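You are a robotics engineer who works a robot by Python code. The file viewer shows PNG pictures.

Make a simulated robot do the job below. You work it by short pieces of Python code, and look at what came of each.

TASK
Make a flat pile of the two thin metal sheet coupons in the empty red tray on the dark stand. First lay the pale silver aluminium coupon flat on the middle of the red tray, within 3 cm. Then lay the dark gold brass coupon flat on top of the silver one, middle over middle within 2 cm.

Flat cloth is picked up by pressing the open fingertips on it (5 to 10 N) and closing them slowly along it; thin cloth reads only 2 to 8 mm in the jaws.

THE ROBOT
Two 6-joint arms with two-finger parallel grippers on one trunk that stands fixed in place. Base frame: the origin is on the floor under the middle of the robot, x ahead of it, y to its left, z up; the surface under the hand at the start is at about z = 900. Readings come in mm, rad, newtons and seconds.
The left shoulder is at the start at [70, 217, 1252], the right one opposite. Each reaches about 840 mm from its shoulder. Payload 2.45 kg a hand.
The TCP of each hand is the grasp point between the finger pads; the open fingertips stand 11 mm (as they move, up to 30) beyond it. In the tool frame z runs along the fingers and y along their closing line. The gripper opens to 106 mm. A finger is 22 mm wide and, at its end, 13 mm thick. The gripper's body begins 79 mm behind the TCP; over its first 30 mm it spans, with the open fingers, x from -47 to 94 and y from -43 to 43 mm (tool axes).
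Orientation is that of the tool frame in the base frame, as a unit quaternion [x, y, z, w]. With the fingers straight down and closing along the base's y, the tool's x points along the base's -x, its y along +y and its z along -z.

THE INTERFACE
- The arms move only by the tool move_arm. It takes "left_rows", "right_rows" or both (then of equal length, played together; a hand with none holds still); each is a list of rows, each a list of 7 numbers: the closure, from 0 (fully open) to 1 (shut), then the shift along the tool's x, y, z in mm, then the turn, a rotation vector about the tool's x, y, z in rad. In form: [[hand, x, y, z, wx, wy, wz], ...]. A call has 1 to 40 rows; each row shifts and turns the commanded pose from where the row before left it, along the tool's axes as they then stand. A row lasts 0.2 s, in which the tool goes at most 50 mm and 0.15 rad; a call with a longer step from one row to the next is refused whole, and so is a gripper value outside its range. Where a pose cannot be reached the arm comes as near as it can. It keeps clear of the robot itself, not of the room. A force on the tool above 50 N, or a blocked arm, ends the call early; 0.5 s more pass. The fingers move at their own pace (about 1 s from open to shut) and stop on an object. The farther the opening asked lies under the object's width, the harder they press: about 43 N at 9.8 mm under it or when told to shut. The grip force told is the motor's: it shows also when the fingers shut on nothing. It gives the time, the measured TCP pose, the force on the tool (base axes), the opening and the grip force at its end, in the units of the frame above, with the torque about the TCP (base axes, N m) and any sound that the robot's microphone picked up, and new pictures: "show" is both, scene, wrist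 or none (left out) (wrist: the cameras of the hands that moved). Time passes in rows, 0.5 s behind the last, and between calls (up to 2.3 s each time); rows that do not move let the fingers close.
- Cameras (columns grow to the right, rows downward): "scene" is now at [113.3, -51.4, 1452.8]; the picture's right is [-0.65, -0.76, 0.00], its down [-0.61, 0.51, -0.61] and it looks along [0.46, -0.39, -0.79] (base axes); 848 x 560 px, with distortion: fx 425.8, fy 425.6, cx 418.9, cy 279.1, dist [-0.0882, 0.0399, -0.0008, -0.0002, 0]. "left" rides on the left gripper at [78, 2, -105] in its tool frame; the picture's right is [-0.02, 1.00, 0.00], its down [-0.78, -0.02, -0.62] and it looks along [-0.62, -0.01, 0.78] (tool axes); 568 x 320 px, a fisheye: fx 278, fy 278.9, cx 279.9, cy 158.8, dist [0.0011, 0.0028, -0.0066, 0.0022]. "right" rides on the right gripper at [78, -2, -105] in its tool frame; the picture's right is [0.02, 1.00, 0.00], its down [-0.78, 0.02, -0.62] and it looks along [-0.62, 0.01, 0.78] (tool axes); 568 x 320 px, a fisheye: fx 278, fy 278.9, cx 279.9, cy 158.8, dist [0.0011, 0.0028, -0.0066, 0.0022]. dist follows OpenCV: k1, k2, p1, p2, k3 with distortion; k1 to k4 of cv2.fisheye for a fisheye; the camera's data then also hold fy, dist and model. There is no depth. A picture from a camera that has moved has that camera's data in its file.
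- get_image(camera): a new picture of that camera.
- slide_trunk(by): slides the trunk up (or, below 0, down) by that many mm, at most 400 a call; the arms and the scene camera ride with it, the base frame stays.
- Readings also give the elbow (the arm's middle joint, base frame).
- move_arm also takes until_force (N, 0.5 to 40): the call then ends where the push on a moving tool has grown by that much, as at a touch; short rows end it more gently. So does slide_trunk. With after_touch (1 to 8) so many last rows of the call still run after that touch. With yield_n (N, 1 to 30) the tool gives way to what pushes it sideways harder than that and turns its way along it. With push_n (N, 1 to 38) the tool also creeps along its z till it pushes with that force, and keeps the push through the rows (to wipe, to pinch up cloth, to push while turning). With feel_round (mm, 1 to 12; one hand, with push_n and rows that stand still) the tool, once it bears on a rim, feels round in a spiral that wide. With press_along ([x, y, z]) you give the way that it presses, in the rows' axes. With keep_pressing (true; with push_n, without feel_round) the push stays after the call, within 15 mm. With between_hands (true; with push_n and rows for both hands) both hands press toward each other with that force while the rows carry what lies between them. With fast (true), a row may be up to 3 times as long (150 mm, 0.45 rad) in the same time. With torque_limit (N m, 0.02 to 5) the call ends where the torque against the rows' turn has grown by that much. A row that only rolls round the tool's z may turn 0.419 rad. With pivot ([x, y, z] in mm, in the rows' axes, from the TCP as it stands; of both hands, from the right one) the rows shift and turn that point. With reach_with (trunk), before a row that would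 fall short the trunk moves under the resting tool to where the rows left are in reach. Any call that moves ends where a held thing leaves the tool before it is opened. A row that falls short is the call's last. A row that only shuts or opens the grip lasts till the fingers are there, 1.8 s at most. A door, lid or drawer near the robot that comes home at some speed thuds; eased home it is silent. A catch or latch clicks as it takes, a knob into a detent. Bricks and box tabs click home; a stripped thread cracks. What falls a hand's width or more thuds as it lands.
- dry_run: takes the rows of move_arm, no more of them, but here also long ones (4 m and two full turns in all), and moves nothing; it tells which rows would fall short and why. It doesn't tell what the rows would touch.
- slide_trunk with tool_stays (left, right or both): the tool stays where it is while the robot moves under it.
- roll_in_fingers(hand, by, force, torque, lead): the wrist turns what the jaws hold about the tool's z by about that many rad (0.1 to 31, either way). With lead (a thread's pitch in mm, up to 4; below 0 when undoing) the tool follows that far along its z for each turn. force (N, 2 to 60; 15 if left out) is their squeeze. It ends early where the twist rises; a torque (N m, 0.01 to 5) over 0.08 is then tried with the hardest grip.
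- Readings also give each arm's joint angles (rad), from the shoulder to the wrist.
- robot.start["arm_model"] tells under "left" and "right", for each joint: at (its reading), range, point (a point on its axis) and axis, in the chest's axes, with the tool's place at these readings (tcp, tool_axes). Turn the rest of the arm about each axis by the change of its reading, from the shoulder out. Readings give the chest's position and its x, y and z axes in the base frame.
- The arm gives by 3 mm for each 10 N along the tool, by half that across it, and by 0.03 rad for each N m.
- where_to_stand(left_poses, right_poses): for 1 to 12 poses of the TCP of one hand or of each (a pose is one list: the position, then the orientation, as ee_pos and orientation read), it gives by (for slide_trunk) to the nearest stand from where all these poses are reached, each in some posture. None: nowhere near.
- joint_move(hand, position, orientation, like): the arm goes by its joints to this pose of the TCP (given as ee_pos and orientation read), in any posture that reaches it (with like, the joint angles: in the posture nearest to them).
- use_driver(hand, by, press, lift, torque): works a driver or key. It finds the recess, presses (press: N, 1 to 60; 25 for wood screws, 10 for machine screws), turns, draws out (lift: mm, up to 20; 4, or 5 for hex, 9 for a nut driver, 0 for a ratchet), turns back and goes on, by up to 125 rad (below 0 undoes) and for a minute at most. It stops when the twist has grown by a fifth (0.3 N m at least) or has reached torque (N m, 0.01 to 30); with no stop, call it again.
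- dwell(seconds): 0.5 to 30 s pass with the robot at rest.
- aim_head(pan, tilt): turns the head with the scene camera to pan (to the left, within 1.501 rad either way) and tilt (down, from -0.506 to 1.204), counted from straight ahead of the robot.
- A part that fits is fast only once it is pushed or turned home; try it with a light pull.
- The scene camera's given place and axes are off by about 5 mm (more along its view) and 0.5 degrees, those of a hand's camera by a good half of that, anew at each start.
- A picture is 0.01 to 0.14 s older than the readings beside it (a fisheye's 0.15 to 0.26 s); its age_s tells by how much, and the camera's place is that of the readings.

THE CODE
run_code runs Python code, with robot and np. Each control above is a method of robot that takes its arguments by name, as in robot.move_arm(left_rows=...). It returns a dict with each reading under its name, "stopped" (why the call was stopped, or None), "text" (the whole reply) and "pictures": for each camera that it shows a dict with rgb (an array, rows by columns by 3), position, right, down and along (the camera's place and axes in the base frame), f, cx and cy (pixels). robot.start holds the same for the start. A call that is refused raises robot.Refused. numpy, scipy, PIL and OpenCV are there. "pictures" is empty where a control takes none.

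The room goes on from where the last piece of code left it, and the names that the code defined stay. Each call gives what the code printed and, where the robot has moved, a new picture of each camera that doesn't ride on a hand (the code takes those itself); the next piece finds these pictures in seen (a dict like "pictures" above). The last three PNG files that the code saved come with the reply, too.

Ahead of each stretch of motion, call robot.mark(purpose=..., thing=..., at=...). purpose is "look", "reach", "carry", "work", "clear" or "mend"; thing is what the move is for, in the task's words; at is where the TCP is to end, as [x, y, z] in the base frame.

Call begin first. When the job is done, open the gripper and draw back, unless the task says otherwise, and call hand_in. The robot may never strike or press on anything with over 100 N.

Request:
begin()

```text
The code runs in /workdir/runs/start0.
clock: 0.0
left_ee_pos: [641.8, 215.7, 976.9]
left_orientation: [0.0, 1.0, 0.001, -0.001]
left_wrist_force: [0.2, -0.1, -0.2]
left_wrist_torque: [0.01, 0.0, 0.0]
left_gripper_width: 106.1
left_gripper_force: 0.0
left_joint angles: [0.941, 0.0, 0.0, 1.021, 0.0, -1.96, -0.002]
left_elbow: [327.8, 217.8, 1102.3]
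right_ee_pos: [400.9, -452.6, 1214.4]
right_orientation: [0.0, 1.0, 0.001, -0.001]
right_wrist_force: [-0.3, 0.1, 0.1]
right_wrist_torque: [0.06, -0.01, 0.02]
right_gripper_width: 105.9
right_gripper_force: 0.0
right_joint angles: [0.161, 2.068, 0.0, 1.754, 2.087, -1.641, 0.161]
right_elbow: [76.7, -479.2, 1397.3]
trunk travel left (down, up): [-724.0, 216.0]
chest position: [3.9, -1.3, 1250.3]
chest axes: [[1.0, 0.0, -0.0031], [0.0, 1.0, 0.0011], [0.0031, -0.0011, 1.0]]
head pan, tilt: [-0.702, 0.913]
at 0 s; pictures: scene
```

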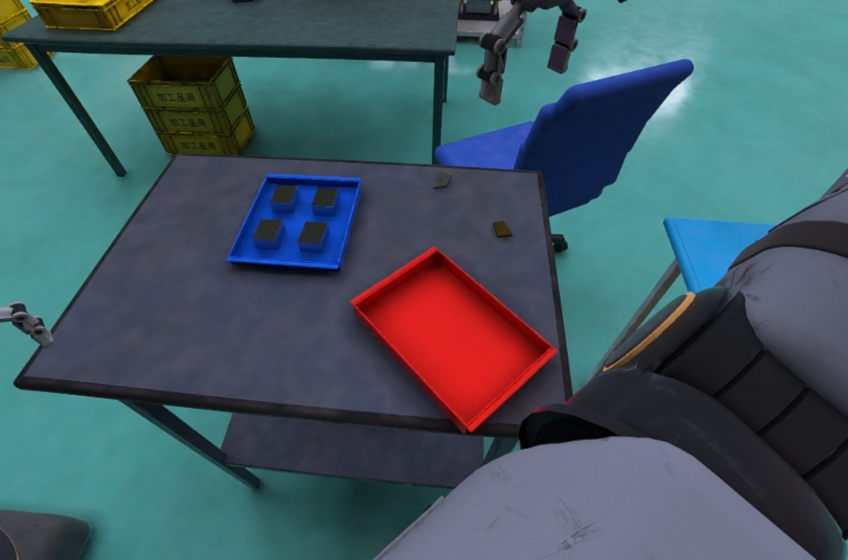

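```python
import numpy as np, cv2
from PIL import Image
s=robot.start
print(s.keys())
for k,v in s.items():
    if k not in('pictures',): print(k, v)
p=s['pictures']['scene']
print({k:v for k,v in p.items() if k!='rgb'})
im=Image.fromarray(p['rgb'])
im.crop((400,150,570,270)).resize((1360,960),Image.BICUBIC).save('a.png')
for c in ('left','right'):
    r=robot.get_image(camera=c)
    q=r['pictures'][c]
    print({k:v for k,v in q.items() if k!='rgb'})
    Image.fromarray(q['rgb']).resize((1136,640),Image.BICUBIC).save(c+'.png')
```

```text
dict_keys(['stopped', 'text', 'clock', 'left_ee_pos', 'left_orientation', 'left_wrist_force', 'left_wrist_torque', 'left_gripper_width', 'left_gripper_force', 'left_joint angles', 'left_elbow', 'right_ee_pos', 'right_orientation', 'right_wrist_force', 'right_wrist_torque', 'right_gripper_width', 'right_gripper_force', 'right_joint angles', 'right_elbow', 'trunk travel left (down, up)', 'chest position', 'chest axes', 'head pan, tilt', 'pictures', 'arm_model'])
stopped None
text clock: 0.0
left_ee_pos: [641.8, 215.7, 976.9]
left_orientation: [0.0, 1.0, 0.001, -0.001]
left_wrist_force: [0.2, -0.1, -0.2]
left_wrist_torque: [0.01, 0.0, 0.0]
left_gripper_width: 106.1
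left_gripper_force: 0.0
left_joint angles: [0.941, 0.0, 0.0, 1.021, 0.0, -1.96, -0.002]
left_elbow: [327.8, 217.8, 1102.3]
right_ee_pos: [400.9, -452.6, 1214.4]
right_orientation: [0.0, 1.0, 0.001, -0.001]
right_wrist_force: [-0.3, 0.1, 0.1]
right_wrist_torque: [0.06, -0.01, 0.02]
right_gripper_width: 105.9
right_gripper_force: 0.0
right_joint angles: [0.161, 2.068, 0.0, 1.754, 2.087, -1.641, 0.161]
right_elbow: [76.7, -479.2, 1397.3]
trunk travel left (down, up): [-724.0, 216.0]
chest position: [3.9, -1.3, 1250.3]
chest axes: [[1.0, 0.0, -0.0031], [0.0, 1.0, 0.0011], [0.0031, -0.0011, 1.0]]
head pan, tilt: [-0.702, 0.913]
clock 0.0
left_ee_pos [641.8, 215.7, 976.9]
left_orientation [0.0, 1.0, 0.001, -0.001]
left_wrist_force [0.2, -0.1, -0.2]
left_wrist_torque [0.01, 0.0, 0.0]
left_gripper_width 106.1
left_gripper_force 0.0
left_joint angles [0.941, 0.0, 0.0, 1.021, 0.0, -1.96, -0.002]
left_elbow [327.8, 217.8, 1102.3]
right_ee_pos [400.9, -452.6, 1214.4]
right_orientation [0.0, 1.0, 0.001, -0.001]
right_wrist_force [-0.3, 0.1, 0.1]
right_wrist_torque [0.06, -0.01, 0.02]
right_gripper_width 105.9
right_gripper_force 0.0
right_joint angles [0.161, 2.068, 0.0, 1.754, 2.087, -1.641, 0.161]
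right_elbow [76.7, -479.2, 1397.3]
trunk travel left (down, up) [-724.0, 216.0]
chest position [3.9, -1.3, 1250.3]
chest axes [[1.0, 0.0, -0.0031], [0.0, 1.0, 0.0011], [0.0031, -0.0011, 1.0]]
head pan, tilt [-0.702, 0.913]
arm_model {'left': {'at': [0.94126, -0.00017, 0.0, 1.02014, -0.0007, -1.95931, -0.00122], 'range': [[-1.15192, 2.96706], [-0.40143, 2.56563], [0.0, 0.0], [0.03491, 2.51327], [-2.86234, 2.86234], [-2.00713, 0.95993], [-3.00197, 3.00197]], 'point': [[66.2, 149.1, 0.5], [66.2, 218.1, 0.4], [138.5, 218.0, -51.9], [324.6, 217.9, -150.1], [431.2, 217.9, -137.9], [633.7, 217.9, -53.8], [633.9, 217.9, -108.8]], 'axis': [[0.0, -1.0, 0.0011], [0.5863, 0.0009, 0.8101], [0.0, 0.0, 0.0], [-0.0002, -1.0, 0.0013], [-0.9235, -0.0003, -0.3836], [0.0001, -1.0, 0.0006], [-0.0052, 0.0006, 1.0]], 'slides': [False, False, False, False, False, False, False], 'tcp': [634.8, 217.8, -270.8], 'tool_axes': [[-1.0, 0.0011, -0.0052], [0.0011, 1.0, -0.0006], [0.0052, -0.0006, -1.0]]}, 'right': {'at': [0.16057, 2.06909, 0.0, 1.75423, 2.08706, -1.63974, 0.16127], 'range': [[-1.15192, 2.96706], [-0.40143, 2.56563], [0.0, 0.0], [0.03491, 2.51327], [-2.86234, 2.86234], [-2.00713, 0.95993], [-3.00197, 3.00197]], 'point': [[66.2, -146.2, 0.8], [66.2, -215.2, 0.9], [59.2, -293.6, 43.1], [72.2, -476.5, 146.3], [176.8, -485.5, 168.6], [392.6, -450.3, 184.8], [392.9, -450.4, 129.8]], 'axis': [[0.0, -1.0, 0.0011], [-0.9867, -0.0002, -0.1628], [0.0, 0.0, 0.0], [-0.143, 0.4789, 0.8661], [0.9843, 0.1603, 0.0739], [0.1606, -0.987, 0.0022], [0.0053, -0.0014, -1.0]], 'slides': [False, False, False, False, False, False, False], 'tcp': [393.7, -450.6, -32.2], 'tool_axes': [[-1.0, -0.0001, -0.0053], [-0.0001, 1.0, -0.0014], [0.0053, -0.0014, -1.0]]}}
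{'position': array([ 113.3,  -51.4, 1452.8]), 'right': array([-0.6455, -0.7637,  0.0011]), 'down': array([-0.6061,  0.5114, -0.6092]), 'along': array([ 0.4647, -0.3939, -0.793 ]), 'f': 425.8, 'cx': 418.9, 'cy': 279.1, 'fy': 425.6, 'dist': array([-0.0882,  0.0399, -0.0008, -0.0002,  0.    ]), 'model': 'radial', 'age_s': 0.044}
{'position': array([ 564.6,  216.8, 1082.8]), 'right': array([2.210e-02, 9.997e-01, 9.000e-04]), 'down': array([ 0.7835, -0.0179,  0.6211]), 'along': array([ 0.6209, -0.013 , -0.7837]), 'f': 278.0, 'cx': 279.9, 'cy': 158.8, 'fy': 278.9, 'dist': array([ 0.0011,  0.0028, -0.0066,  0.0022]), 'model': 'fisheye', 'age_s': 0.234}
{'position': array([ 324.9, -455.9, 1321. ]), 'right': array([-2.200e-02,  9.998e-01,  5.000e-04]), 'down': array([0.7828, 0.0169, 0.6221]), 'along': array([ 0.622 ,  0.014 , -0.7829]), 'f': 278.0, 'cx': 279.9, 'cy': 158.8, 'fy': 278.9, 'dist': array([ 0.0011,  0.0028, -0.0066,  0.0022]), 'model': 'fisheye', 'age_s': 0.222}
at 0 s; pictures: a.png, left.png, right.png
```

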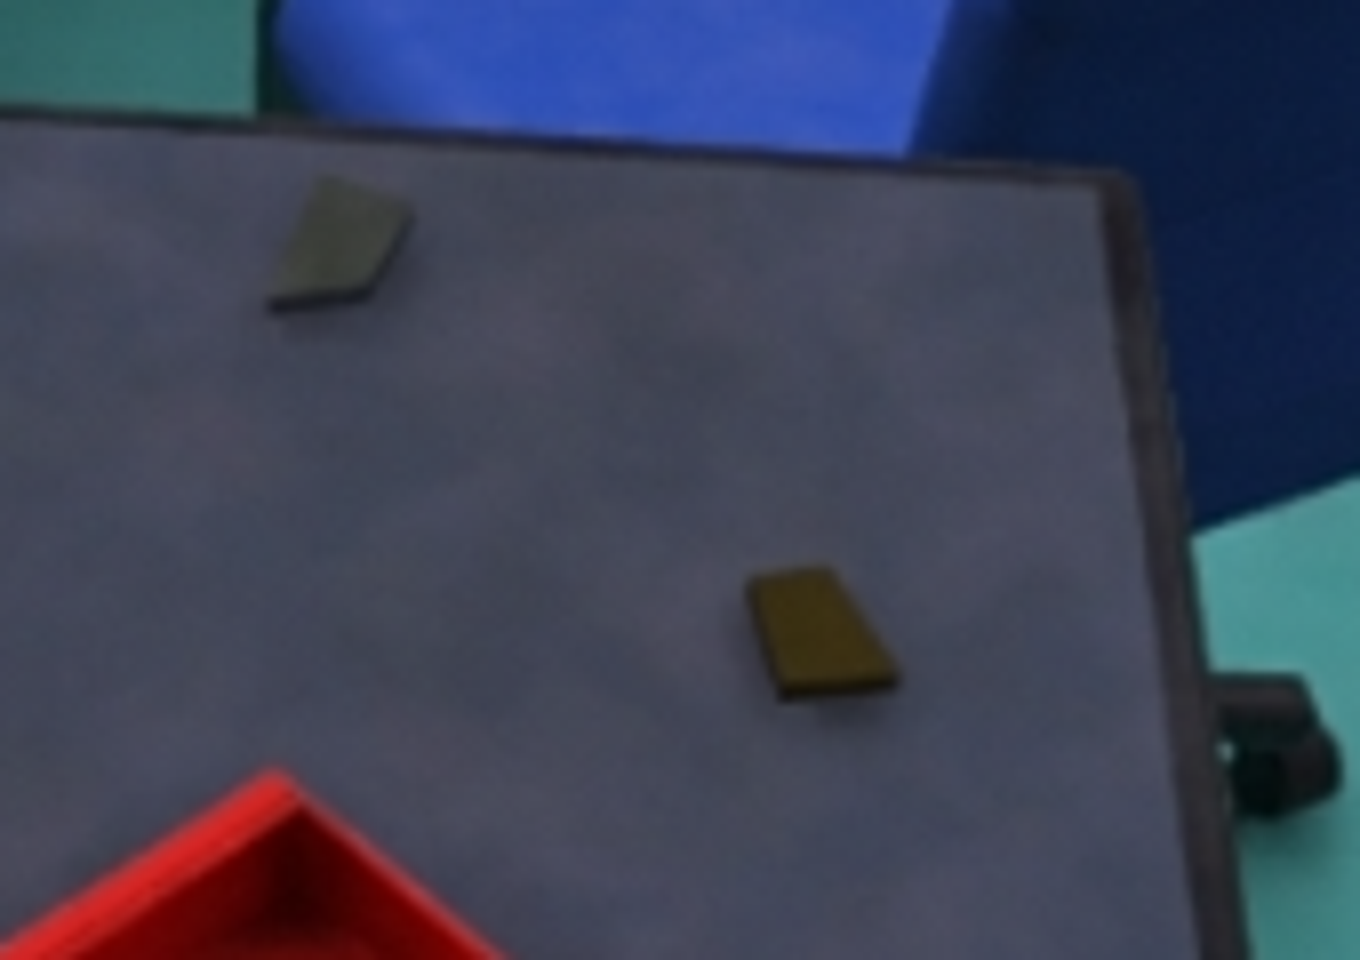

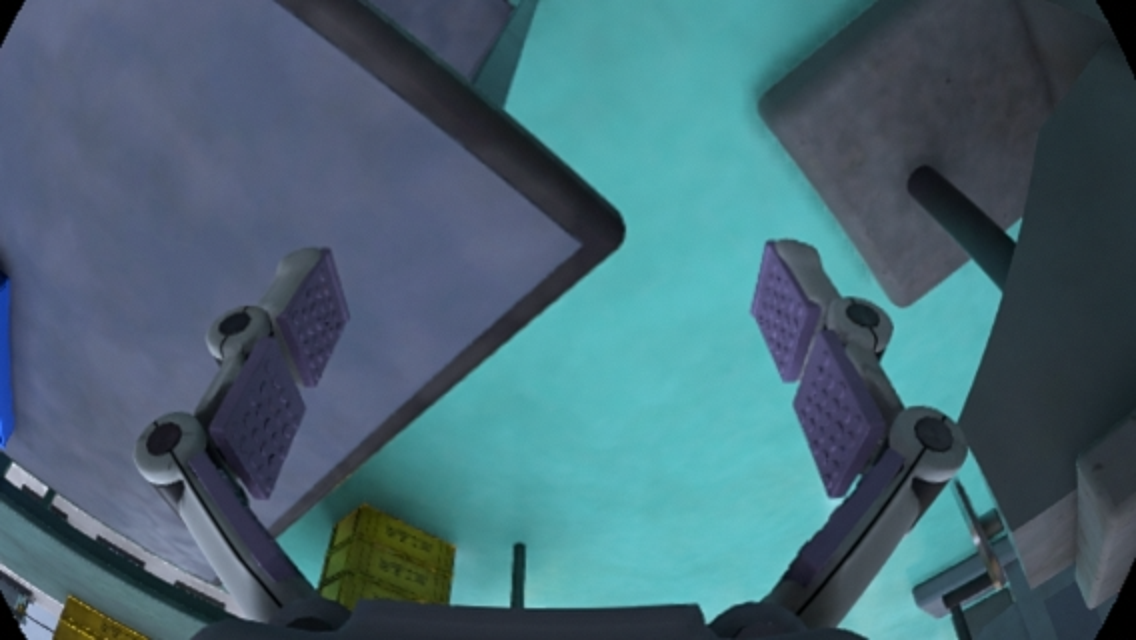

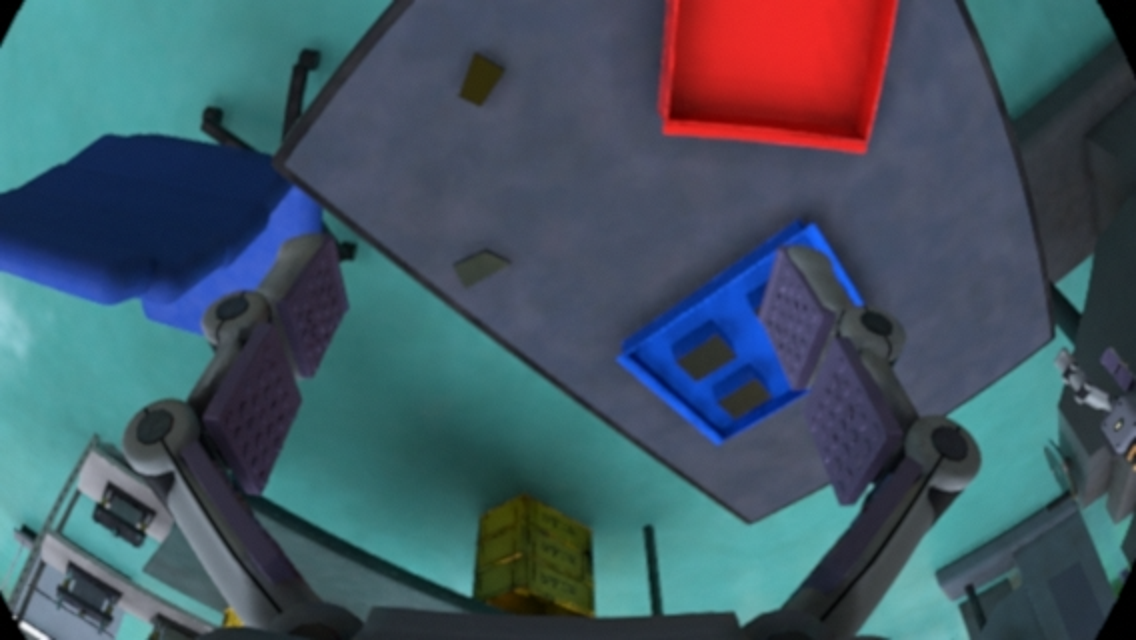

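```python
def ray(p,u,v):
    K=np.array([[p['f'],0,p['cx']],[0,p['fy'],p['cy']],[0,0,1.]])
    pt=np.array([[[u,v]]],float)
    if p['model']=='fisheye':
        x,y=cv2.fisheye.undistortPoints(pt,K,np.array(p['dist'],float))[0,0]
    else:
        x,y=cv2.undistortPointsIter(pt,K,np.array(p['dist'],float),None,None,(3,100,1e-10))[0,0]
    d=x*np.array(p['right'])+y*np.array(p['down'])+np.array(p['along'])
    return np.array(p['position'],float),d/np.linalg.norm(d)
def onz(p,u,v,z):
    o,d=ray(p,u,v); return o+d*(z-o[2])/d[2]
def proj(p,X):
    X=np.atleast_2d(np.array(X,float))-p['position']
    C=np.stack([X@p['right'],X@p['down'],X@p['along']],1)
    K=np.array([[p['f'],0,p['cx']],[0,p['fy'],p['cy']],[0,0,1.]])
    if p['model']=='fisheye':
        return cv2.fisheye.projectPoints(C[:,None,:],np.zeros(3),np.zeros(3),K,np.array(p['dist'],float))[0][:,0]
    return cv2.projectPoints(C,np.zeros(3),np.zeros(3),K,np.array(p['dist'],float))[0][:,0]
def tri(*obs):
    A=np.zeros((3,3));b=np.zeros(3);rs=[ray(*o) for o in obs]
    for o,d in rs:
        M=np.eye(3)-np.outer(d,d);A+=M;b+=M@o
    X=np.linalg.solve(A,b)
    return X,[round(float(np.linalg.norm(np.cross(X-o,d))),1) for o,d in rs]
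def avg(cam,n=6):
    ps=[robot.get_image(camera=cam)['pictures'][cam] for _ in range(n)]
    q=dict(ps[-1]); q['rgb']=np.mean([x['rgb'].astype(float) for x in ps],0).round().astype(np.uint8); return q
def crop(p,box,k,name,gain=1.0):
    a=np.clip(p['rgb'].astype(float)*gain,0,255).astype(np.uint8)
    Image.fromarray(a).crop(box).resize(((box[2]-box[0])*k,(box[3]-box[1])*k),Image.BICUBIC).save(name)
S0=avg('scene');R0=avg('right');L0=avg('left')
crop(S0,(210,150,590,450),4,'a.png',1.3)
crop(R0,(200,10,300,160),8,'b.png',1.6)
crop(R0,(290,0,470,230),5,'c.png',1.2)
```

```text
at 0 s; pictures: a.png, b.png, c.png
```

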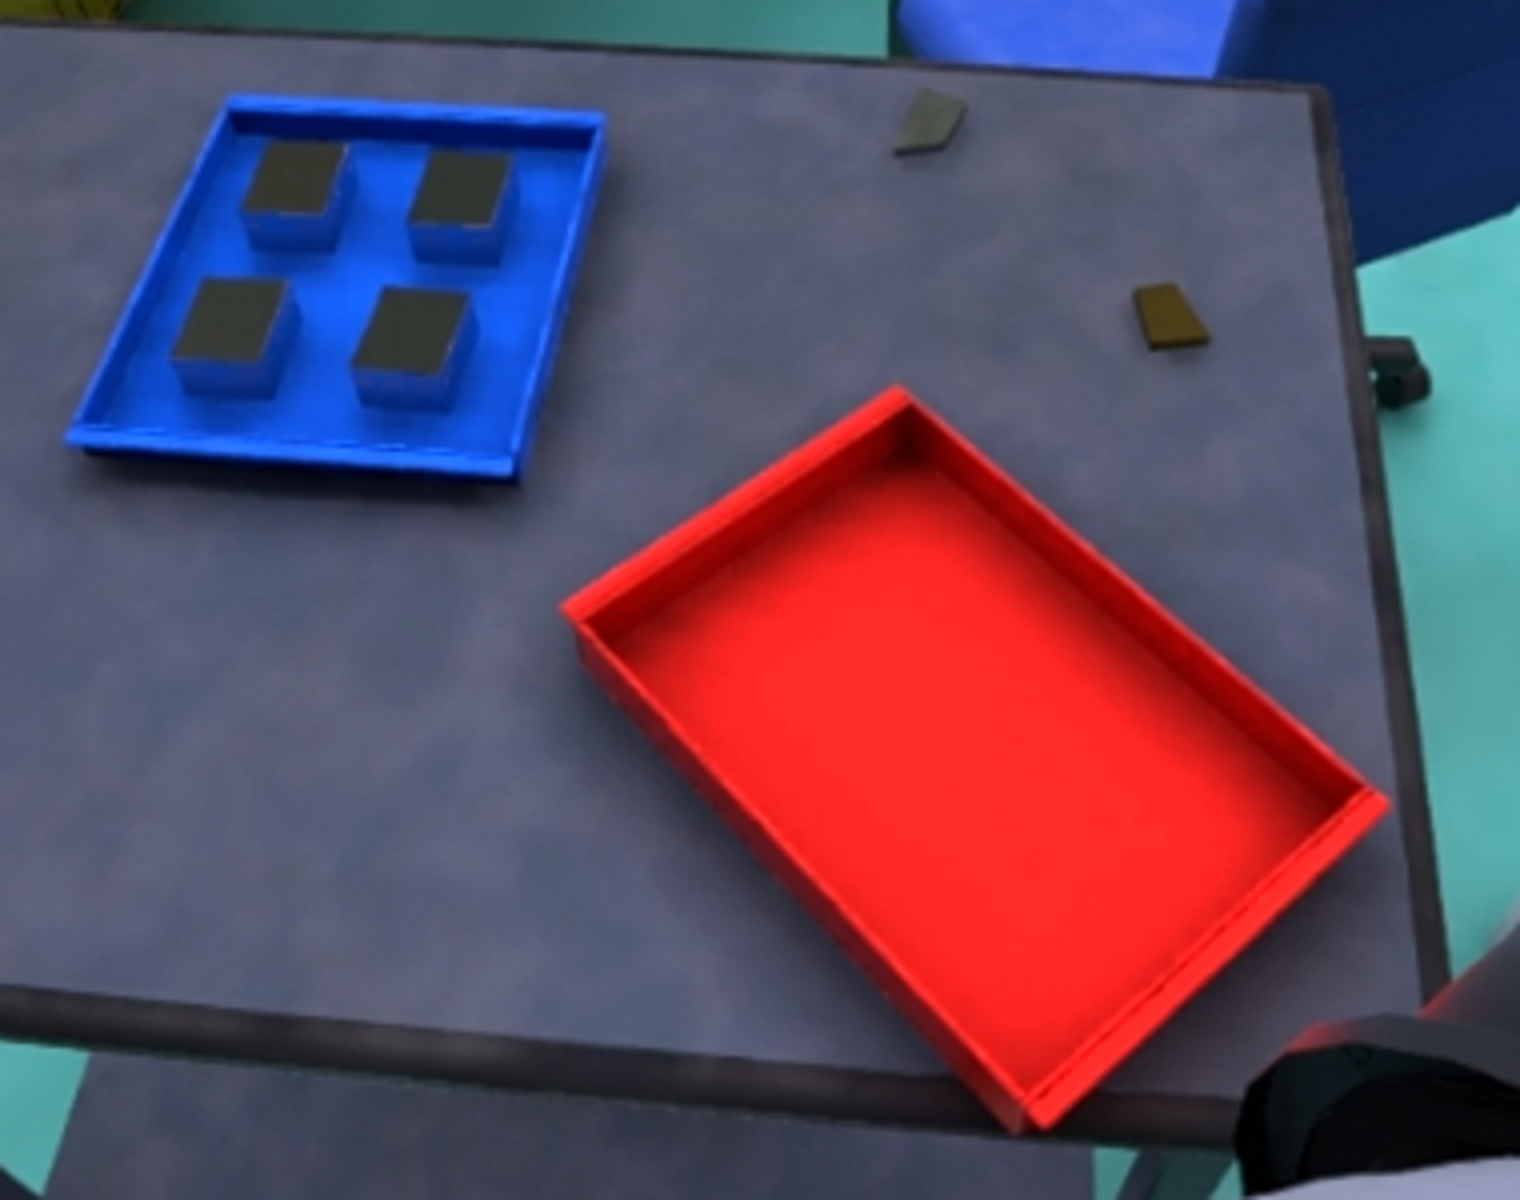

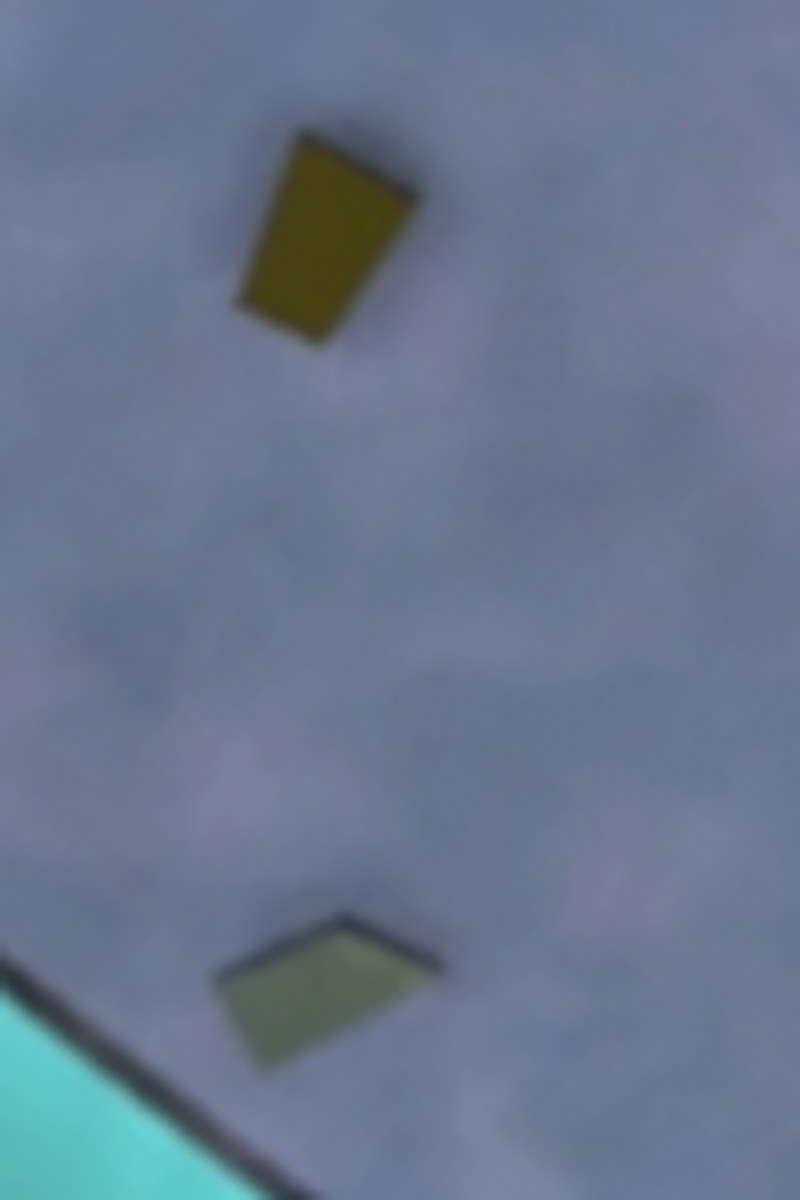

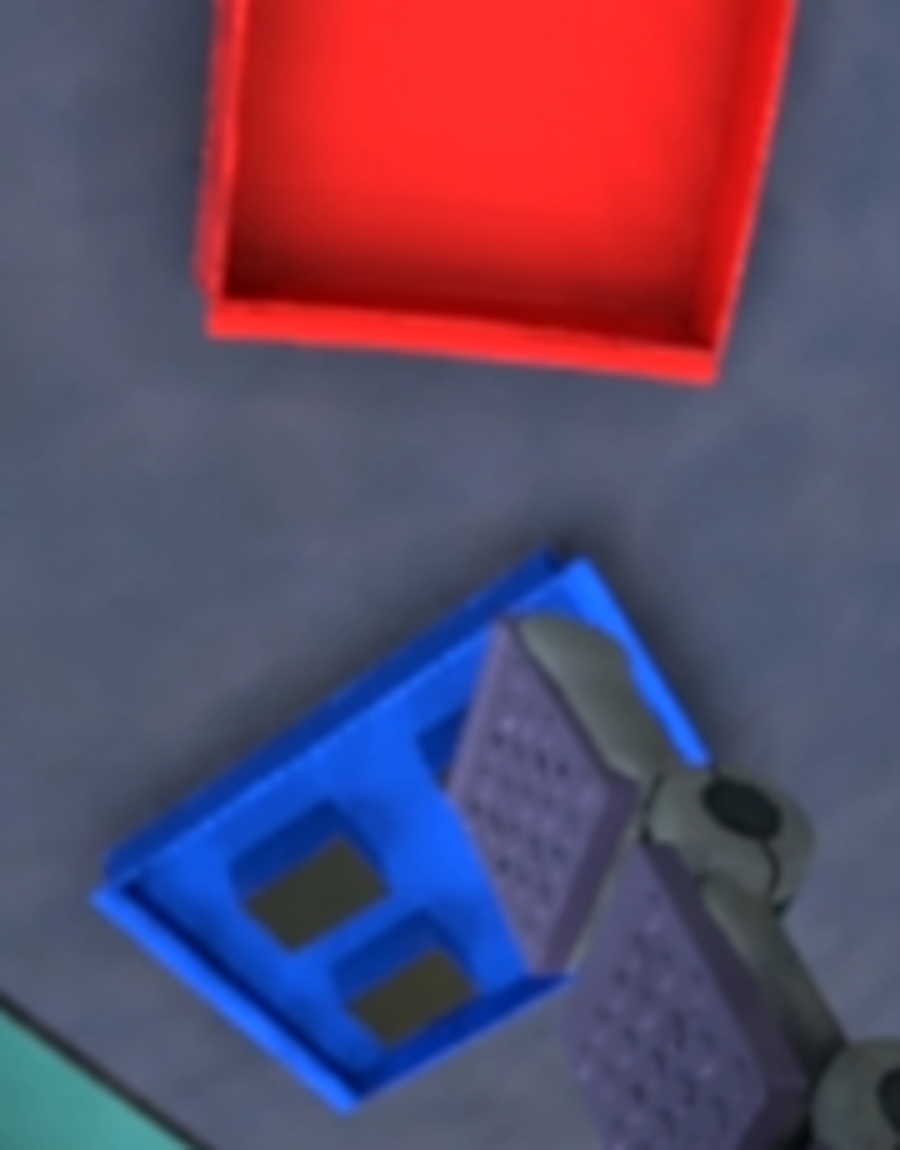

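```python
def uv(box,k,X,Y): return (box[0]+(X+.5)/k-.5, box[1]+(Y+.5)/k-.5)
np.set_printoptions(precision=1,suppress=True)
sb=(400,150);rb=(200,10)
silS=[(325,175),(413,203),(368,287),(268,298)]
silR=[(265,1078),(215,985),(343,924),(445,975)]
brS=[(750,577),(829,565),(898,675),(782,683)]
brR=[(322,348),(237,305),(303,135),(420,205)]
for nm,A,B in(('sil',silS,silR),('br',brS,brR)):
    for a,b in zip(A,B):
        print(nm,tri((S0,*uv(sb,8,*a)),(R0,*uv(rb,8,*b))), onz(S0,*uv(sb,8,*a),903),onz(R0,*uv(rb,8,*b),903))
tb=(210,150)
for a,b in(((897,384),(207,335)),((560,606),(716,383))):
    print('tray',tri((S0,*uv(tb,4,*a)),(R0,*uv((290,0),5,*b))))
for a,b in(((606,115),(92,897)),((228,97),(347,1112)),((517,475),(583,558))):
    print('blue',tri((S0,*uv(tb,4,*a)),(R0,*uv((290,0),5,*b))))
print('corner',tri((S0,*uv(sb,8,1097,187)),(R0,285/2,163/2)))
print('corner2',tri((S0,21,375),(L0,583/2,243/2)))
for z in (930,940,950):
    P=np.array([onz(S0,*uv(tb,4,*a),z) for a in((897,384),(560,606),(1043,1130),(1390,803))]);print(P,P.mean(0))
```

```text
sil (array([ 622.8, -537.7,  901.6]), [2.3, 2.3]) [ 618.6 -536.   903. ] [ 624.5 -537.1  903. ]
sil (array([ 598.8, -547.2,  901.3]), [1.0, 1.0]) [ 596.  -545.5  903. ] [ 598.8 -546.7  903. ]
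sil (array([ 582.6, -516.9,  900.7]), [1.1, 1.1]) [ 579.3 -514.9  903. ] [ 582.4 -516.4  903. ]
sil (array([ 594.8, -494.4,  901.8]), [1.3, 1.3]) [ 592.1 -493.2  903. ] [ 595.6 -494.1  903. ]
br (array([ 450.9, -515.3,  900.8]), [0.7, 0.7]) [ 448.8 -513.6  903. ] [ 450.9 -514.7  903. ]
br (array([ 441.4, -531.5,  901.6]), [0.7, 0.7]) [ 439.9 -530.4  903. ] [ 441.7 -531.   903. ]
br (array([ 407.7, -517.5,  901.7]), [0.8, 0.8]) [ 406.2 -516.7  903. ] [ 408.2 -517.   903. ]
br (array([ 422.1, -495.5,  902.1]), [0.4, 0.4]) [ 421.2 -494.9  903. ] [ 422.3 -495.3  903. ]
tray (array([ 460.4, -376.9,  926.6]), [1.1, 1.1])
tray (array([ 456.6, -204.9,  930.4]), [2.0, 2.0])
blue (array([ 693.1, -392.4,  916.6]), [2.1, 2.1])
blue (array([ 829. , -256.7,  917.7]), [2.8, 2.8])
blue (array([ 530.2, -231.7,  918.8]), [3.1, 3.1])
corner (array([ 494.9, -694. ,  895.2]), [0.4, 0.4])
corner2 (array([666. , 223.8, 910.6]), [1.3, 1.3])
[[ 456.9 -374.9  930. ]
 [ 454.6 -205.3  930. ]
 [ 198.2 -206.5  930. ]
 [ 200.8 -377.   930. ]] [ 327.6 -290.9  930. ]
[[ 450.3 -368.7  940. ]
 [ 448.1 -202.3  940. ]
 [ 196.6 -203.6  940. ]
 [ 199.1 -370.8  940. ]] [ 323.5 -286.4  940. ]
[[ 443.8 -362.5  950. ]
 [ 441.6 -199.4  950. ]
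 [ 195.  -200.6  950. ]
 [ 197.4 -364.6  950. ]] [ 319.4 -281.8  950. ]
at 0 s; pictures: none, as the robot has not moved
```

```python
from scipy.spatial.transform import Rotation as Rot, Slerp
from scipy.interpolate import CubicSpline, PchipInterpolator
st=dict(robot.start)
R_down=Rot.from_matrix(np.array([[-1,0,0],[0,1,0],[0,0,-1.]]))
def Ryaw(deg): return Rot.from_euler('z',deg,degrees=True)*R_down
grip=0.0
def clos(w): return float(np.clip(1-w/106.,0,1))
def bez(P,t):
    P=[np.array(p,float) for p in P]
    while len(P)>1: P=[(1-t)*a+t*b for a,b in zip(P[:-1],P[1:])]
    return P[0]
def plan(ctrl,R1=None,g1=None,step=40,astep=0.12,nmin=2,gspan=(0,1),rspan=(0,1),p0=None,R0_=None):
    p0=np.array(st['right_ee_pos'],float) if p0 is None else np.array(p0,float)
    Ra=Rot.from_quat(st['right_orientation']) if R0_ is None else R0_
    R1=Ra if R1 is None else R1
    g1=grip if g1 is None else g1
    ts=np.linspace(0,1,400);C=np.array([bez([p0]+list(ctrl),t) for t in ts])
    L=np.r_[0,np.cumsum(np.linalg.norm(np.diff(C,axis=0),axis=1))]
    sl=Slerp([0,1],Rot.concatenate([Ra,R1]))
    for n in range(nmin,41):
        tt=np.arange(n+1)/n; s=0.5-0.5*np.cos(np.pi*tt); s=0.8*s+0.2*tt
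        P=np.stack([np.interp(s*L[-1],L,C[:,i]) for i in range(3)],1)
        Rs=sl(np.clip((s-rspan[0])/(rspan[1]-rspan[0]),0,1))
        G=grip+(g1-grip)*np.clip((s-gspan[0])/(gspan[1]-gspan[0]),0,1)
        rows=[[float(G[i+1]),*map(float,Rs[i].inv().apply(P[i+1]-P[i])),*map(float,(Rs[i].inv()*Rs[i+1]).as_rotvec())] for i in range(n)]
        a=np.array(rows)
        if np.linalg.norm(a[:,1:4],axis=1).max()<=step and np.linalg.norm(a[:,4:],axis=1).max()<=astep: break
    return rows
def go(rows,**kw):
    global st,grip
    r=robot.move_arm(right_rows=rows,**kw); st=r; grip=rows[-1][0]
    Rm=Rot.from_quat(r['right_orientation'])
    print('stopped',r['stopped'],'| pos',r['right_ee_pos'],'eul',np.round((Rm*R_down.inv()).as_euler('xyz',degrees=True),2).tolist(),'F',r['right_wrist_force'],'T',r['right_wrist_torque'],'w',r['right_gripper_width'],'gf',r['right_gripper_force'])
    return r
def cen(P):
    P=np.array(P)[:,:2];x,y=P.T;x1,y1=np.roll(x,-1),np.roll(y,-1);c=x*y1-x1*y
    return np.array([((x+x1)*c).sum(),((y+y1)*c).sum()])/(3*c.sum())
silP=np.array([onz(R0,*uv(rb,8,*b),901.5) for b in silR]);brP=np.array([onz(R0,*uv(rb,8,*b),901.5) for b in brR])
print(cen(silP),cen(brP))
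rows=plan([(590,-519,1110),(601,-523,975)],Ryaw(-59),clos(46),rspan=(0,.9))
print(len(rows));print(robot.dry_run(right_rows=rows)['text'])
for pos,y in(((601,-523,925),-59),((329,-292,928),-30),((329,-292,928),-59),((329,-292,928),0),((430,-514,925),-28),((430,-514,925),58)):
    print(pos,y,robot.where_to_stand(right_poses=[[*pos,*Ryaw(y).as_quat()]])['text'])
```

```text
[ 602.3 -523.7] [ 430.3 -514.3]
14
right hand would fall short: row 11, 12, 13 (row 11: joint 2, 4 at its end (1 is at the shoulder); short by 17.0 mm and 0.052 rad; another posture of the arm reaches the last pose; with reach_with the robot looks for a place from which the rows are in reach)
(601, -523, 925) -59 by: None
(329, -292, 928) -30 by: 0.0
(329, -292, 928) -59 by: 0.0
(329, -292, 928) 0 by: 0.0
(430, -514, 925) -28 by: 0.0
(430, -514, 925) 58 by: 0.0
at 0 s; pictures: scene
```

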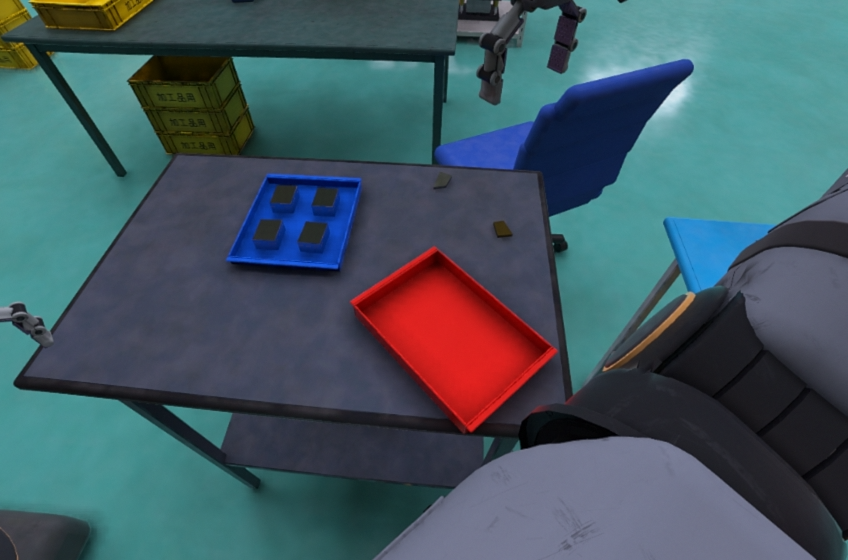

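```python
from scipy.optimize import least_squares
M=robot.start['arm_model']['right']
chest0=np.array(robot.start['chest position']);CA=np.array(robot.start['chest axes']).T
def fk(q,dz=0,M=M,full=False):
    Rr=np.eye(3);t=np.zeros(3);pts=[]
    for i in range(7):
        a=np.array(M['axis'][i]);p=np.array(M['point'][i]);pts.append(Rr@p+t)
        if np.linalg.norm(a)<.5: continue
        Ri=Rot.from_rotvec(a/np.linalg.norm(a)*(q[i]-M['at'][i])).as_matrix()
        t=t+Rr@(p-Ri@p);Rr=Rr@Ri
    c=chest0+[0,0,dz]
    P=CA@(Rr@np.array(M['tcp'])+t)+c;RR=CA@Rr@np.array(M['tool_axes']).T
    return (P,RR,np.array([CA@p+c for p in pts])) if full else (P,RR)
idx=[0,1,3,4,5,6];lo=np.array(M['range'])[idx,0];hi=np.array(M['range'])[idx,1]
def ik(pos,R,q0,dz=0,lim=True):
    def f(x):
        q=np.zeros(7);q[idx]=x;P,RR=fk(q,dz)
        return np.r_[P-pos,300*Rot.from_matrix(RR@R.as_matrix().T).as_rotvec()]
    x0=np.clip(np.array(q0)[idx],lo+1e-3,hi-1e-3)
    s=least_squares(f,x0,bounds=(lo,hi) if lim else (-np.inf,np.inf));q=np.zeros(7);q[idx]=s.x
    return q,np.linalg.norm(s.fun)
print(fk(robot.start['right_joint angles']))
def Rl(yaw,lean): return Ryaw(yaw)*Rot.from_euler('y',-lean,degrees=True)  # lean>0: fingers point away from camera side
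print(Rl(-59,10).apply([0,0,100]))
qA=robot.start['right_joint angles'];qB=[1.0,0.5,0,0.8,0,-1.7,0]
for nm,pos,y,l in(('sil',(602,-523,925),-59,0),('sil',(602,-523,925),-59,3),('sil',(602,-523,925),-59,6),('sil',(602,-523,925),-59,10),('silh',(602,-523,975),-59,0),('tray',(329,-292,928),-30,0),('tray',(329,-292,928),-30,5),('tray',(329,-292,928),0,10),('trayh',(329,-292,980),-30,5),('br',(430,-514,925),-28,0),('br',(430,-514,925),58,0)):
    for q0 in(qA,qB):
        q,e=ik(np.array(pos,float),Rl(y,l),q0)
        print(nm,y,l,np.round(q,2).tolist(),round(e,1),fk(q,full=True)[2][3])
for l in (0,2,3,4,5,6,8):
    print(l,robot.where_to_stand(right_poses=[[602,-523,922,*Rl(-59,l).as_quat()]])['text'])
```

```text
(array([ 397.3, -451.9, 1216.3]), array([[-1., -0.,  0.],
       [-0.,  1.,  0.],
       [-0.,  0., -1.]]))
[  8.9 -14.9 -98.5]
sil -59 0 [1.26, 0.52, 0.0, 0.19, 0.15, -1.48, 0.52] 0.5 [ 325.3 -363.5 1198.6]
sil -59 0 [1.26, 0.52, 0.0, 0.19, 0.15, -1.48, 0.52] 0.5 [ 325.3 -363.5 1198.6]
sil -59 3 [1.05, 0.53, 0.0, 0.53, 0.23, -1.6, 0.58] 0.0 [ 307.9 -366.1 1148.1]
sil -59 3 [1.05, 0.53, 0.0, 0.53, 0.23, -1.6, 0.58] 0.0 [ 307.9 -366.1 1148.1]
sil -59 6 [0.96, 0.53, 0.0, 0.68, 0.24, -1.61, 0.62] 0.0 [ 297.  -367.2 1127.3]
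sil -59 6 [0.96, 0.53, 0.0, 0.68, 0.24, -1.61, 0.62] 0.0 [ 297.  -367.2 1127.3]
sil -59 10 [0.87, 0.53, 0.0, 0.82, 0.23, -1.62, 0.66] 0.0 [ 284.6 -368.1 1107.7]
sil -59 10 [0.87, 0.53, 0.0, 0.82, 0.23, -1.62, 0.66] 0.0 [ 284.6 -368.1 1107.7]
silh -59 0 [-1.15, 2.56, 0.0, 0.86, 2.86, -1.04, 0.62] 24.1 [ 309.1 -380.3 1324.8]
silh -59 0 [1.18, 0.54, 0.0, 0.47, 0.2, -1.7, 0.55] 0.0 [ 317.5 -369.  1180.1]
tray -30 0 [-0.23, 1.04, 0.0, 2.37, 1.03, -1.77, 1.2] 0.0 [  64.8 -472.7 1096.6]
tray -30 0 [-0.23, 1.04, 0.0, 2.37, 1.03, -1.77, 1.2] 0.0 [  64.8 -472.7 1096.6]
tray -30 5 [-0.53, 2.02, 0.0, 2.43, 1.28, -0.91, 1.63] 0.0 [ 161.1 -484.8 1346.5]
tray -30 5 [-0.29, 1.12, 0.0, 2.43, 0.97, -1.67, 1.27] 0.0 [  61.1 -484.9 1119. ]
tray 0 10 [-0.45, 1.57, 0.0, 2.46, 1.06, -1.21, 0.99] 11.0 [  96.7 -514.1 1237.9]
tray 0 10 [-0.45, 1.57, 0.0, 2.46, 1.06, -1.21, 0.99] 11.0 [  96.7 -514.1 1237.9]
trayh -30 5 [-0.22, 1.57, 0.0, 2.48, 1.31, -1.43, 1.45] 4.1 [  99.  -514.1 1244.3]
trayh -30 5 [-0.22, 1.57, 0.0, 2.48, 1.31, -1.43, 1.45] 4.1 [  99.  -514.1 1244.3]
br -28 0 [0.07, 1.15, 0.0, 1.58, 1.15, -1.64, 0.49] 0.0 [ 107.4 -488.6 1132.3]
br -28 0 [0.07, 1.15, 0.0, 1.58, 1.15, -1.64, 0.49] 0.0 [ 107.4 -488.6 1132.3]
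br 58 0 [0.07, 1.15, 0.0, 1.58, 1.15, -1.64, -1.01] 0.0 [ 107.4 -488.6 1132.3]
br 58 0 [0.07, 1.15, 0.0, 1.58, 1.15, -1.64, -1.01] 0.0 [ 107.4 -488.6 1132.3]
0 by: None
2 by: None
3 by: None
4 by: None
5 by: None
6 by: None
8 by: -100.0
at 0 s; pictures: scene
```

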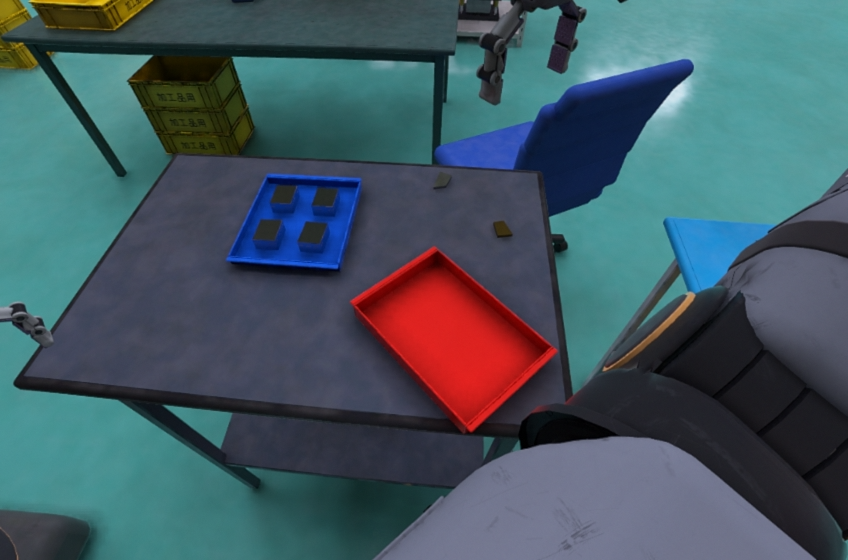

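```python
for l in (0,2,3,4,6):
    rows=plan([(590,-519,1110),(602,-523,918)],Rl(-59,l),clos(46),rspan=(0,.9))
    print(l,robot.dry_run(right_rows=rows)['text'])
qH,e=ik(np.array([597,-520,985.]),Rl(-59,3),qB);print(np.round(qH,2).tolist(),e)
for t in np.linspace(0,1,11):
    P,RR,pts=fk(np.array(qA)*(1-t)+qH*t,full=True);print(P,np.round(RR[:,2],2).tolist(),pts[3])
print('chair',tri((S0,572,90),(R0,0/2,240/2)), tri((S0,436,152),(R0,205/2,335/2)))
def toolpt(p,s,u,v,y):
    o,d=ray(p,u,v);Rm=Rot.from_quat(s['right_orientation']).inv();o=Rm.apply(o-s['right_ee_pos']);d=Rm.apply(d);return o+d*(y-o[1])/d[1]
for a in((500,620),(447,790),(537,975)):
    print(toolpt(R0,robot.start,*uv((290,0),5,*a),53))
crop(S0,(460,0,640,120),8,'a.png',1.8)
crop(S0,(0,280,90,370),10,'b.png',1.5)
```

```text
0 right hand would fall short: row 10, 11, 12, 13 (row 10: joint 2, 4 at its end (1 is at the shoulder); short by 17.0 mm and 0.052 rad; another posture of the arm reaches the last pose; with reach_with the robot looks for a place from which the rows are in reach)
2 right hand would fall short: row 11, 12, 13 (row 11: joint 1, 2, 4 at its end (1 is at the shoulder); short by 30.0 mm and 0.087 rad; another posture of the arm reaches the last pose; with reach_with the robot looks for a place from which the rows are in reach)
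3 right hand would fall short: row 11, 12, 13, 14 (row 11: joint 1, 2, 4 at its end (1 is at the shoulder); short by 25.0 mm and 0.07 rad; another posture of the arm reaches the last pose; with reach_with the robot looks for a place from which the rows are in reach)
4 right hand would fall short: row 11, 12, 13, 14 (row 11: joint 1, 2, 4 at its end (1 is at the shoulder); short by 20.0 mm and 0.052 rad; another posture of the arm reaches the last pose; with reach_with the robot looks for a place from which the rows are in reach)
6 right hand would fall short: row 11, 12, 13, 14 (row 11: joint 2 at its end (1 is at the shoulder); short by 18.0 mm and 0.052 rad; another posture of the arm reaches the last pose; with reach_with the robot looks for a place from which the rows are in reach)
[1.04, 0.56, 0.0, 0.73, 0.25, -1.78, 0.61] 4.819503737267367e-13
[ 397.3 -451.9 1216.3] [0.0, 0.0, -1.0] [  76.5 -478.1 1395.6]
[ 417.2 -504.2 1221.7] [0.14, -0.02, -0.99] [  73.9 -496.5 1355.8]
[ 431.9 -553.6 1217. ] [0.24, -0.04, -0.97] [  79.  -508.5 1314.8]
[ 444.2 -596.5 1201. ] [0.3, -0.06, -0.95] [  91.7 -513.8 1274.6]
[ 456.8 -629.2 1174.1] [0.33, -0.08, -0.94] [ 111.6 -512.4 1237.2]
[ 472.2 -648.3 1139. ] [0.33, -0.08, -0.94] [ 137.5 -504.2 1204.4]
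[ 491.7 -651.9 1099.4] [0.3, -0.07, -0.95] [ 168.2 -489.4 1177.6]
[ 515.3 -639.3 1060.1] [0.25, -0.05, -0.97] [ 202.  -468.4 1158. ]
[ 542.1 -611.5 1025.6] [0.19, -0.03, -0.98] [ 237.1 -441.6 1146.4]
[ 570.  -570.6  999.7] [0.11, -0.03, -0.99] [ 271.3 -409.7 1142.9]
[ 597. -520.  985.] [0.03, -0.04, -1.0] [ 302.8 -373.4 1147.4]
chair (array([ 345. , -494.8, 1249.8]), [42.2, 42.2]) (array([-127.3,  104.6, 1762.8]), [100.3, 100.3])
[ 9.5 53.   6.8]
[-13.  53.   8.]
[-10.7  53.  -22.5]
at 0 s; pictures: scene, a.png, b.png
```

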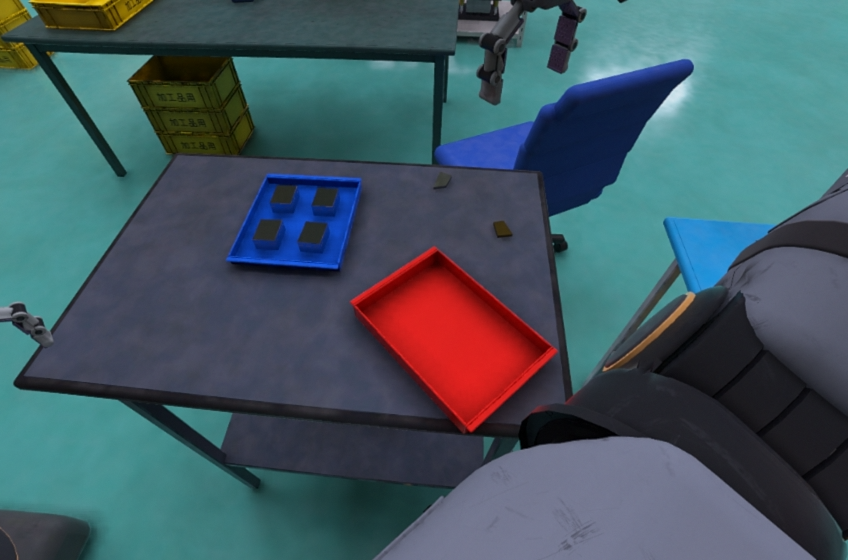

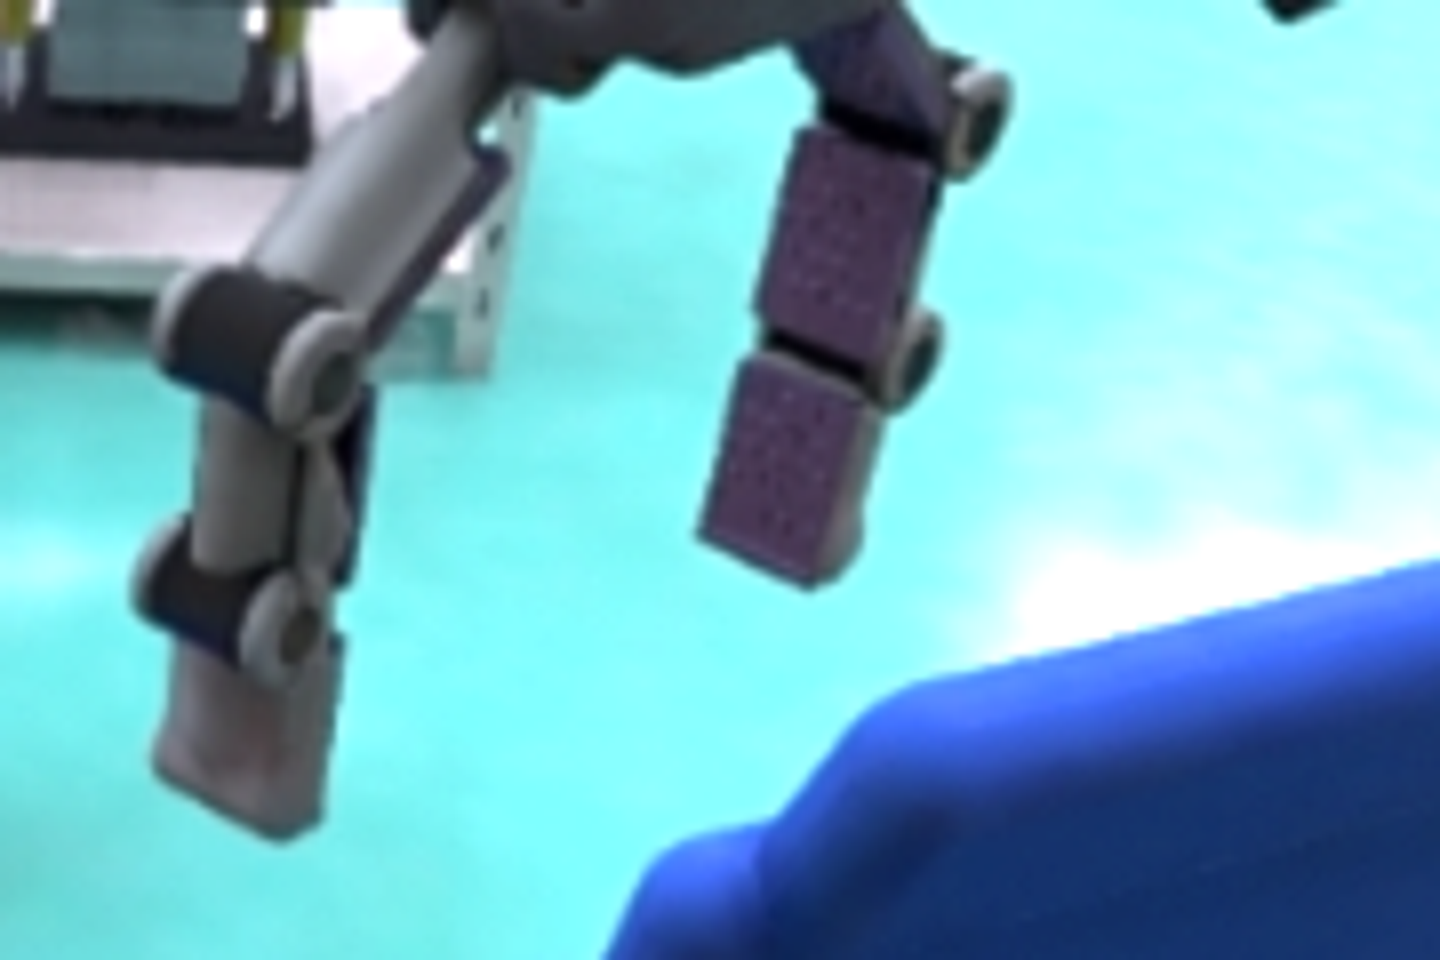

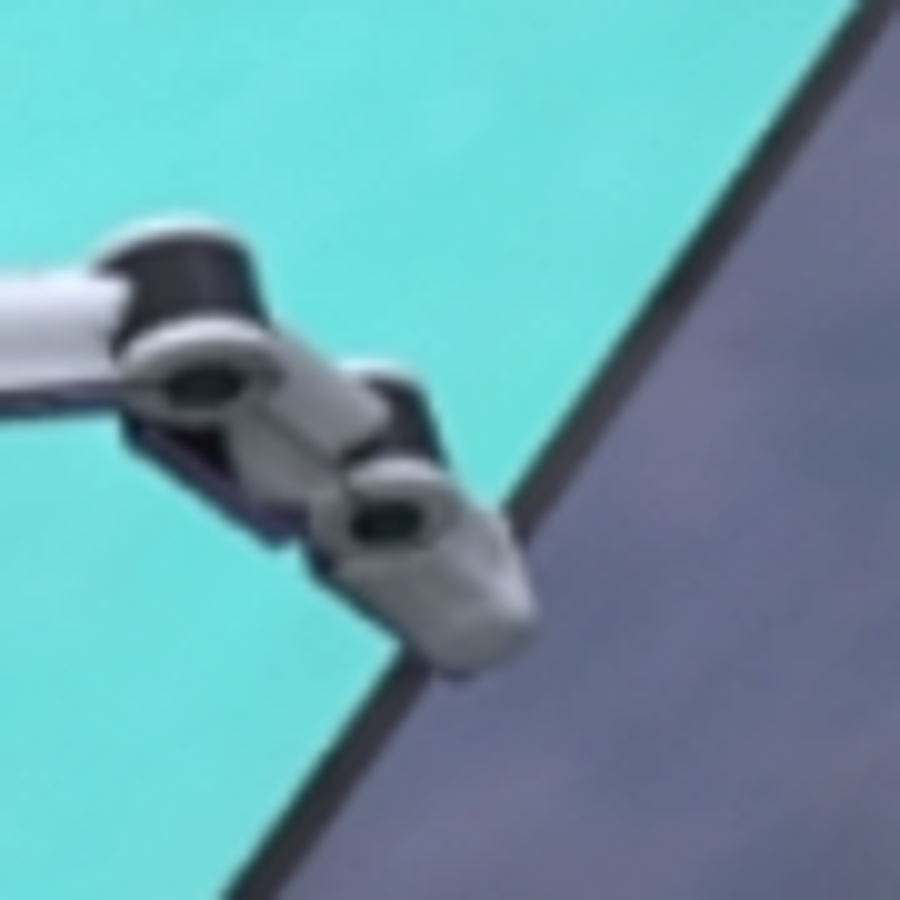

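```python
robot.mark(purpose="reach",thing="pale silver aluminium coupon",at=[602,-523,926])
r=robot.joint_move(hand='right',position=[599,-520,990],orientation=Rl(-59,2.5).as_quat().tolist(),like=qH.tolist())
st=r;print(r['text'])
R1=avg('right');s1=dict(st)
crop(R1,(0,0,568,320),2,'a.png',1.3)
c=proj(R1,[602,-523,901])[0];print(c)
b1=(int(c[0])-50,int(c[1])-50,int(c[0])+50,int(c[1])+50);print(b1)
crop(R1,b1,10,'b.png',1.6)
```

```text
clock: 4.2
left_ee_pos: [641.8, 216.0, 977.1]
left_orientation: [0.0, 1.0, 0.002, -0.001]
left_wrist_force: [0.8, 0.6, -0.4]
left_wrist_torque: [0.01, 0.0, 0.02]
left_gripper_width: 106.1
left_gripper_force: 0.1
left_joint angles: [0.937, 0.0, 0.0, 1.028, -0.002, -1.963, -0.002]
left_elbow: [327.1, 214.8, 1102.3]
right_ee_pos: [598.2, -520.1, 988.6]
right_orientation: [0.492, 0.87, -0.011, 0.018]
right_wrist_force: [-0.3, 0.0, -0.1]
right_wrist_torque: [-0.03, 0.0, -0.02]
right_gripper_width: 105.9
right_gripper_force: 0.0
right_joint angles: [1.04, 0.559, 0.0, 0.749, 0.255, -1.81, 0.607]
right_elbow: [302.8, -373.4, 1149.2]
trunk travel left (down, up): [-724.0, 216.0]
chest position: [5.1, -0.9, 1250.6]
chest axes: [[1.0, 0.0, -0.004], [0.0, 1.0, 0.001], [0.004, -0.001, 1.0]]
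head pan, tilt: [-0.702, 0.913]
[280.2  77.6]
(230, 27, 330, 127)
at 4 s; pictures: scene, a.png, b.png
```

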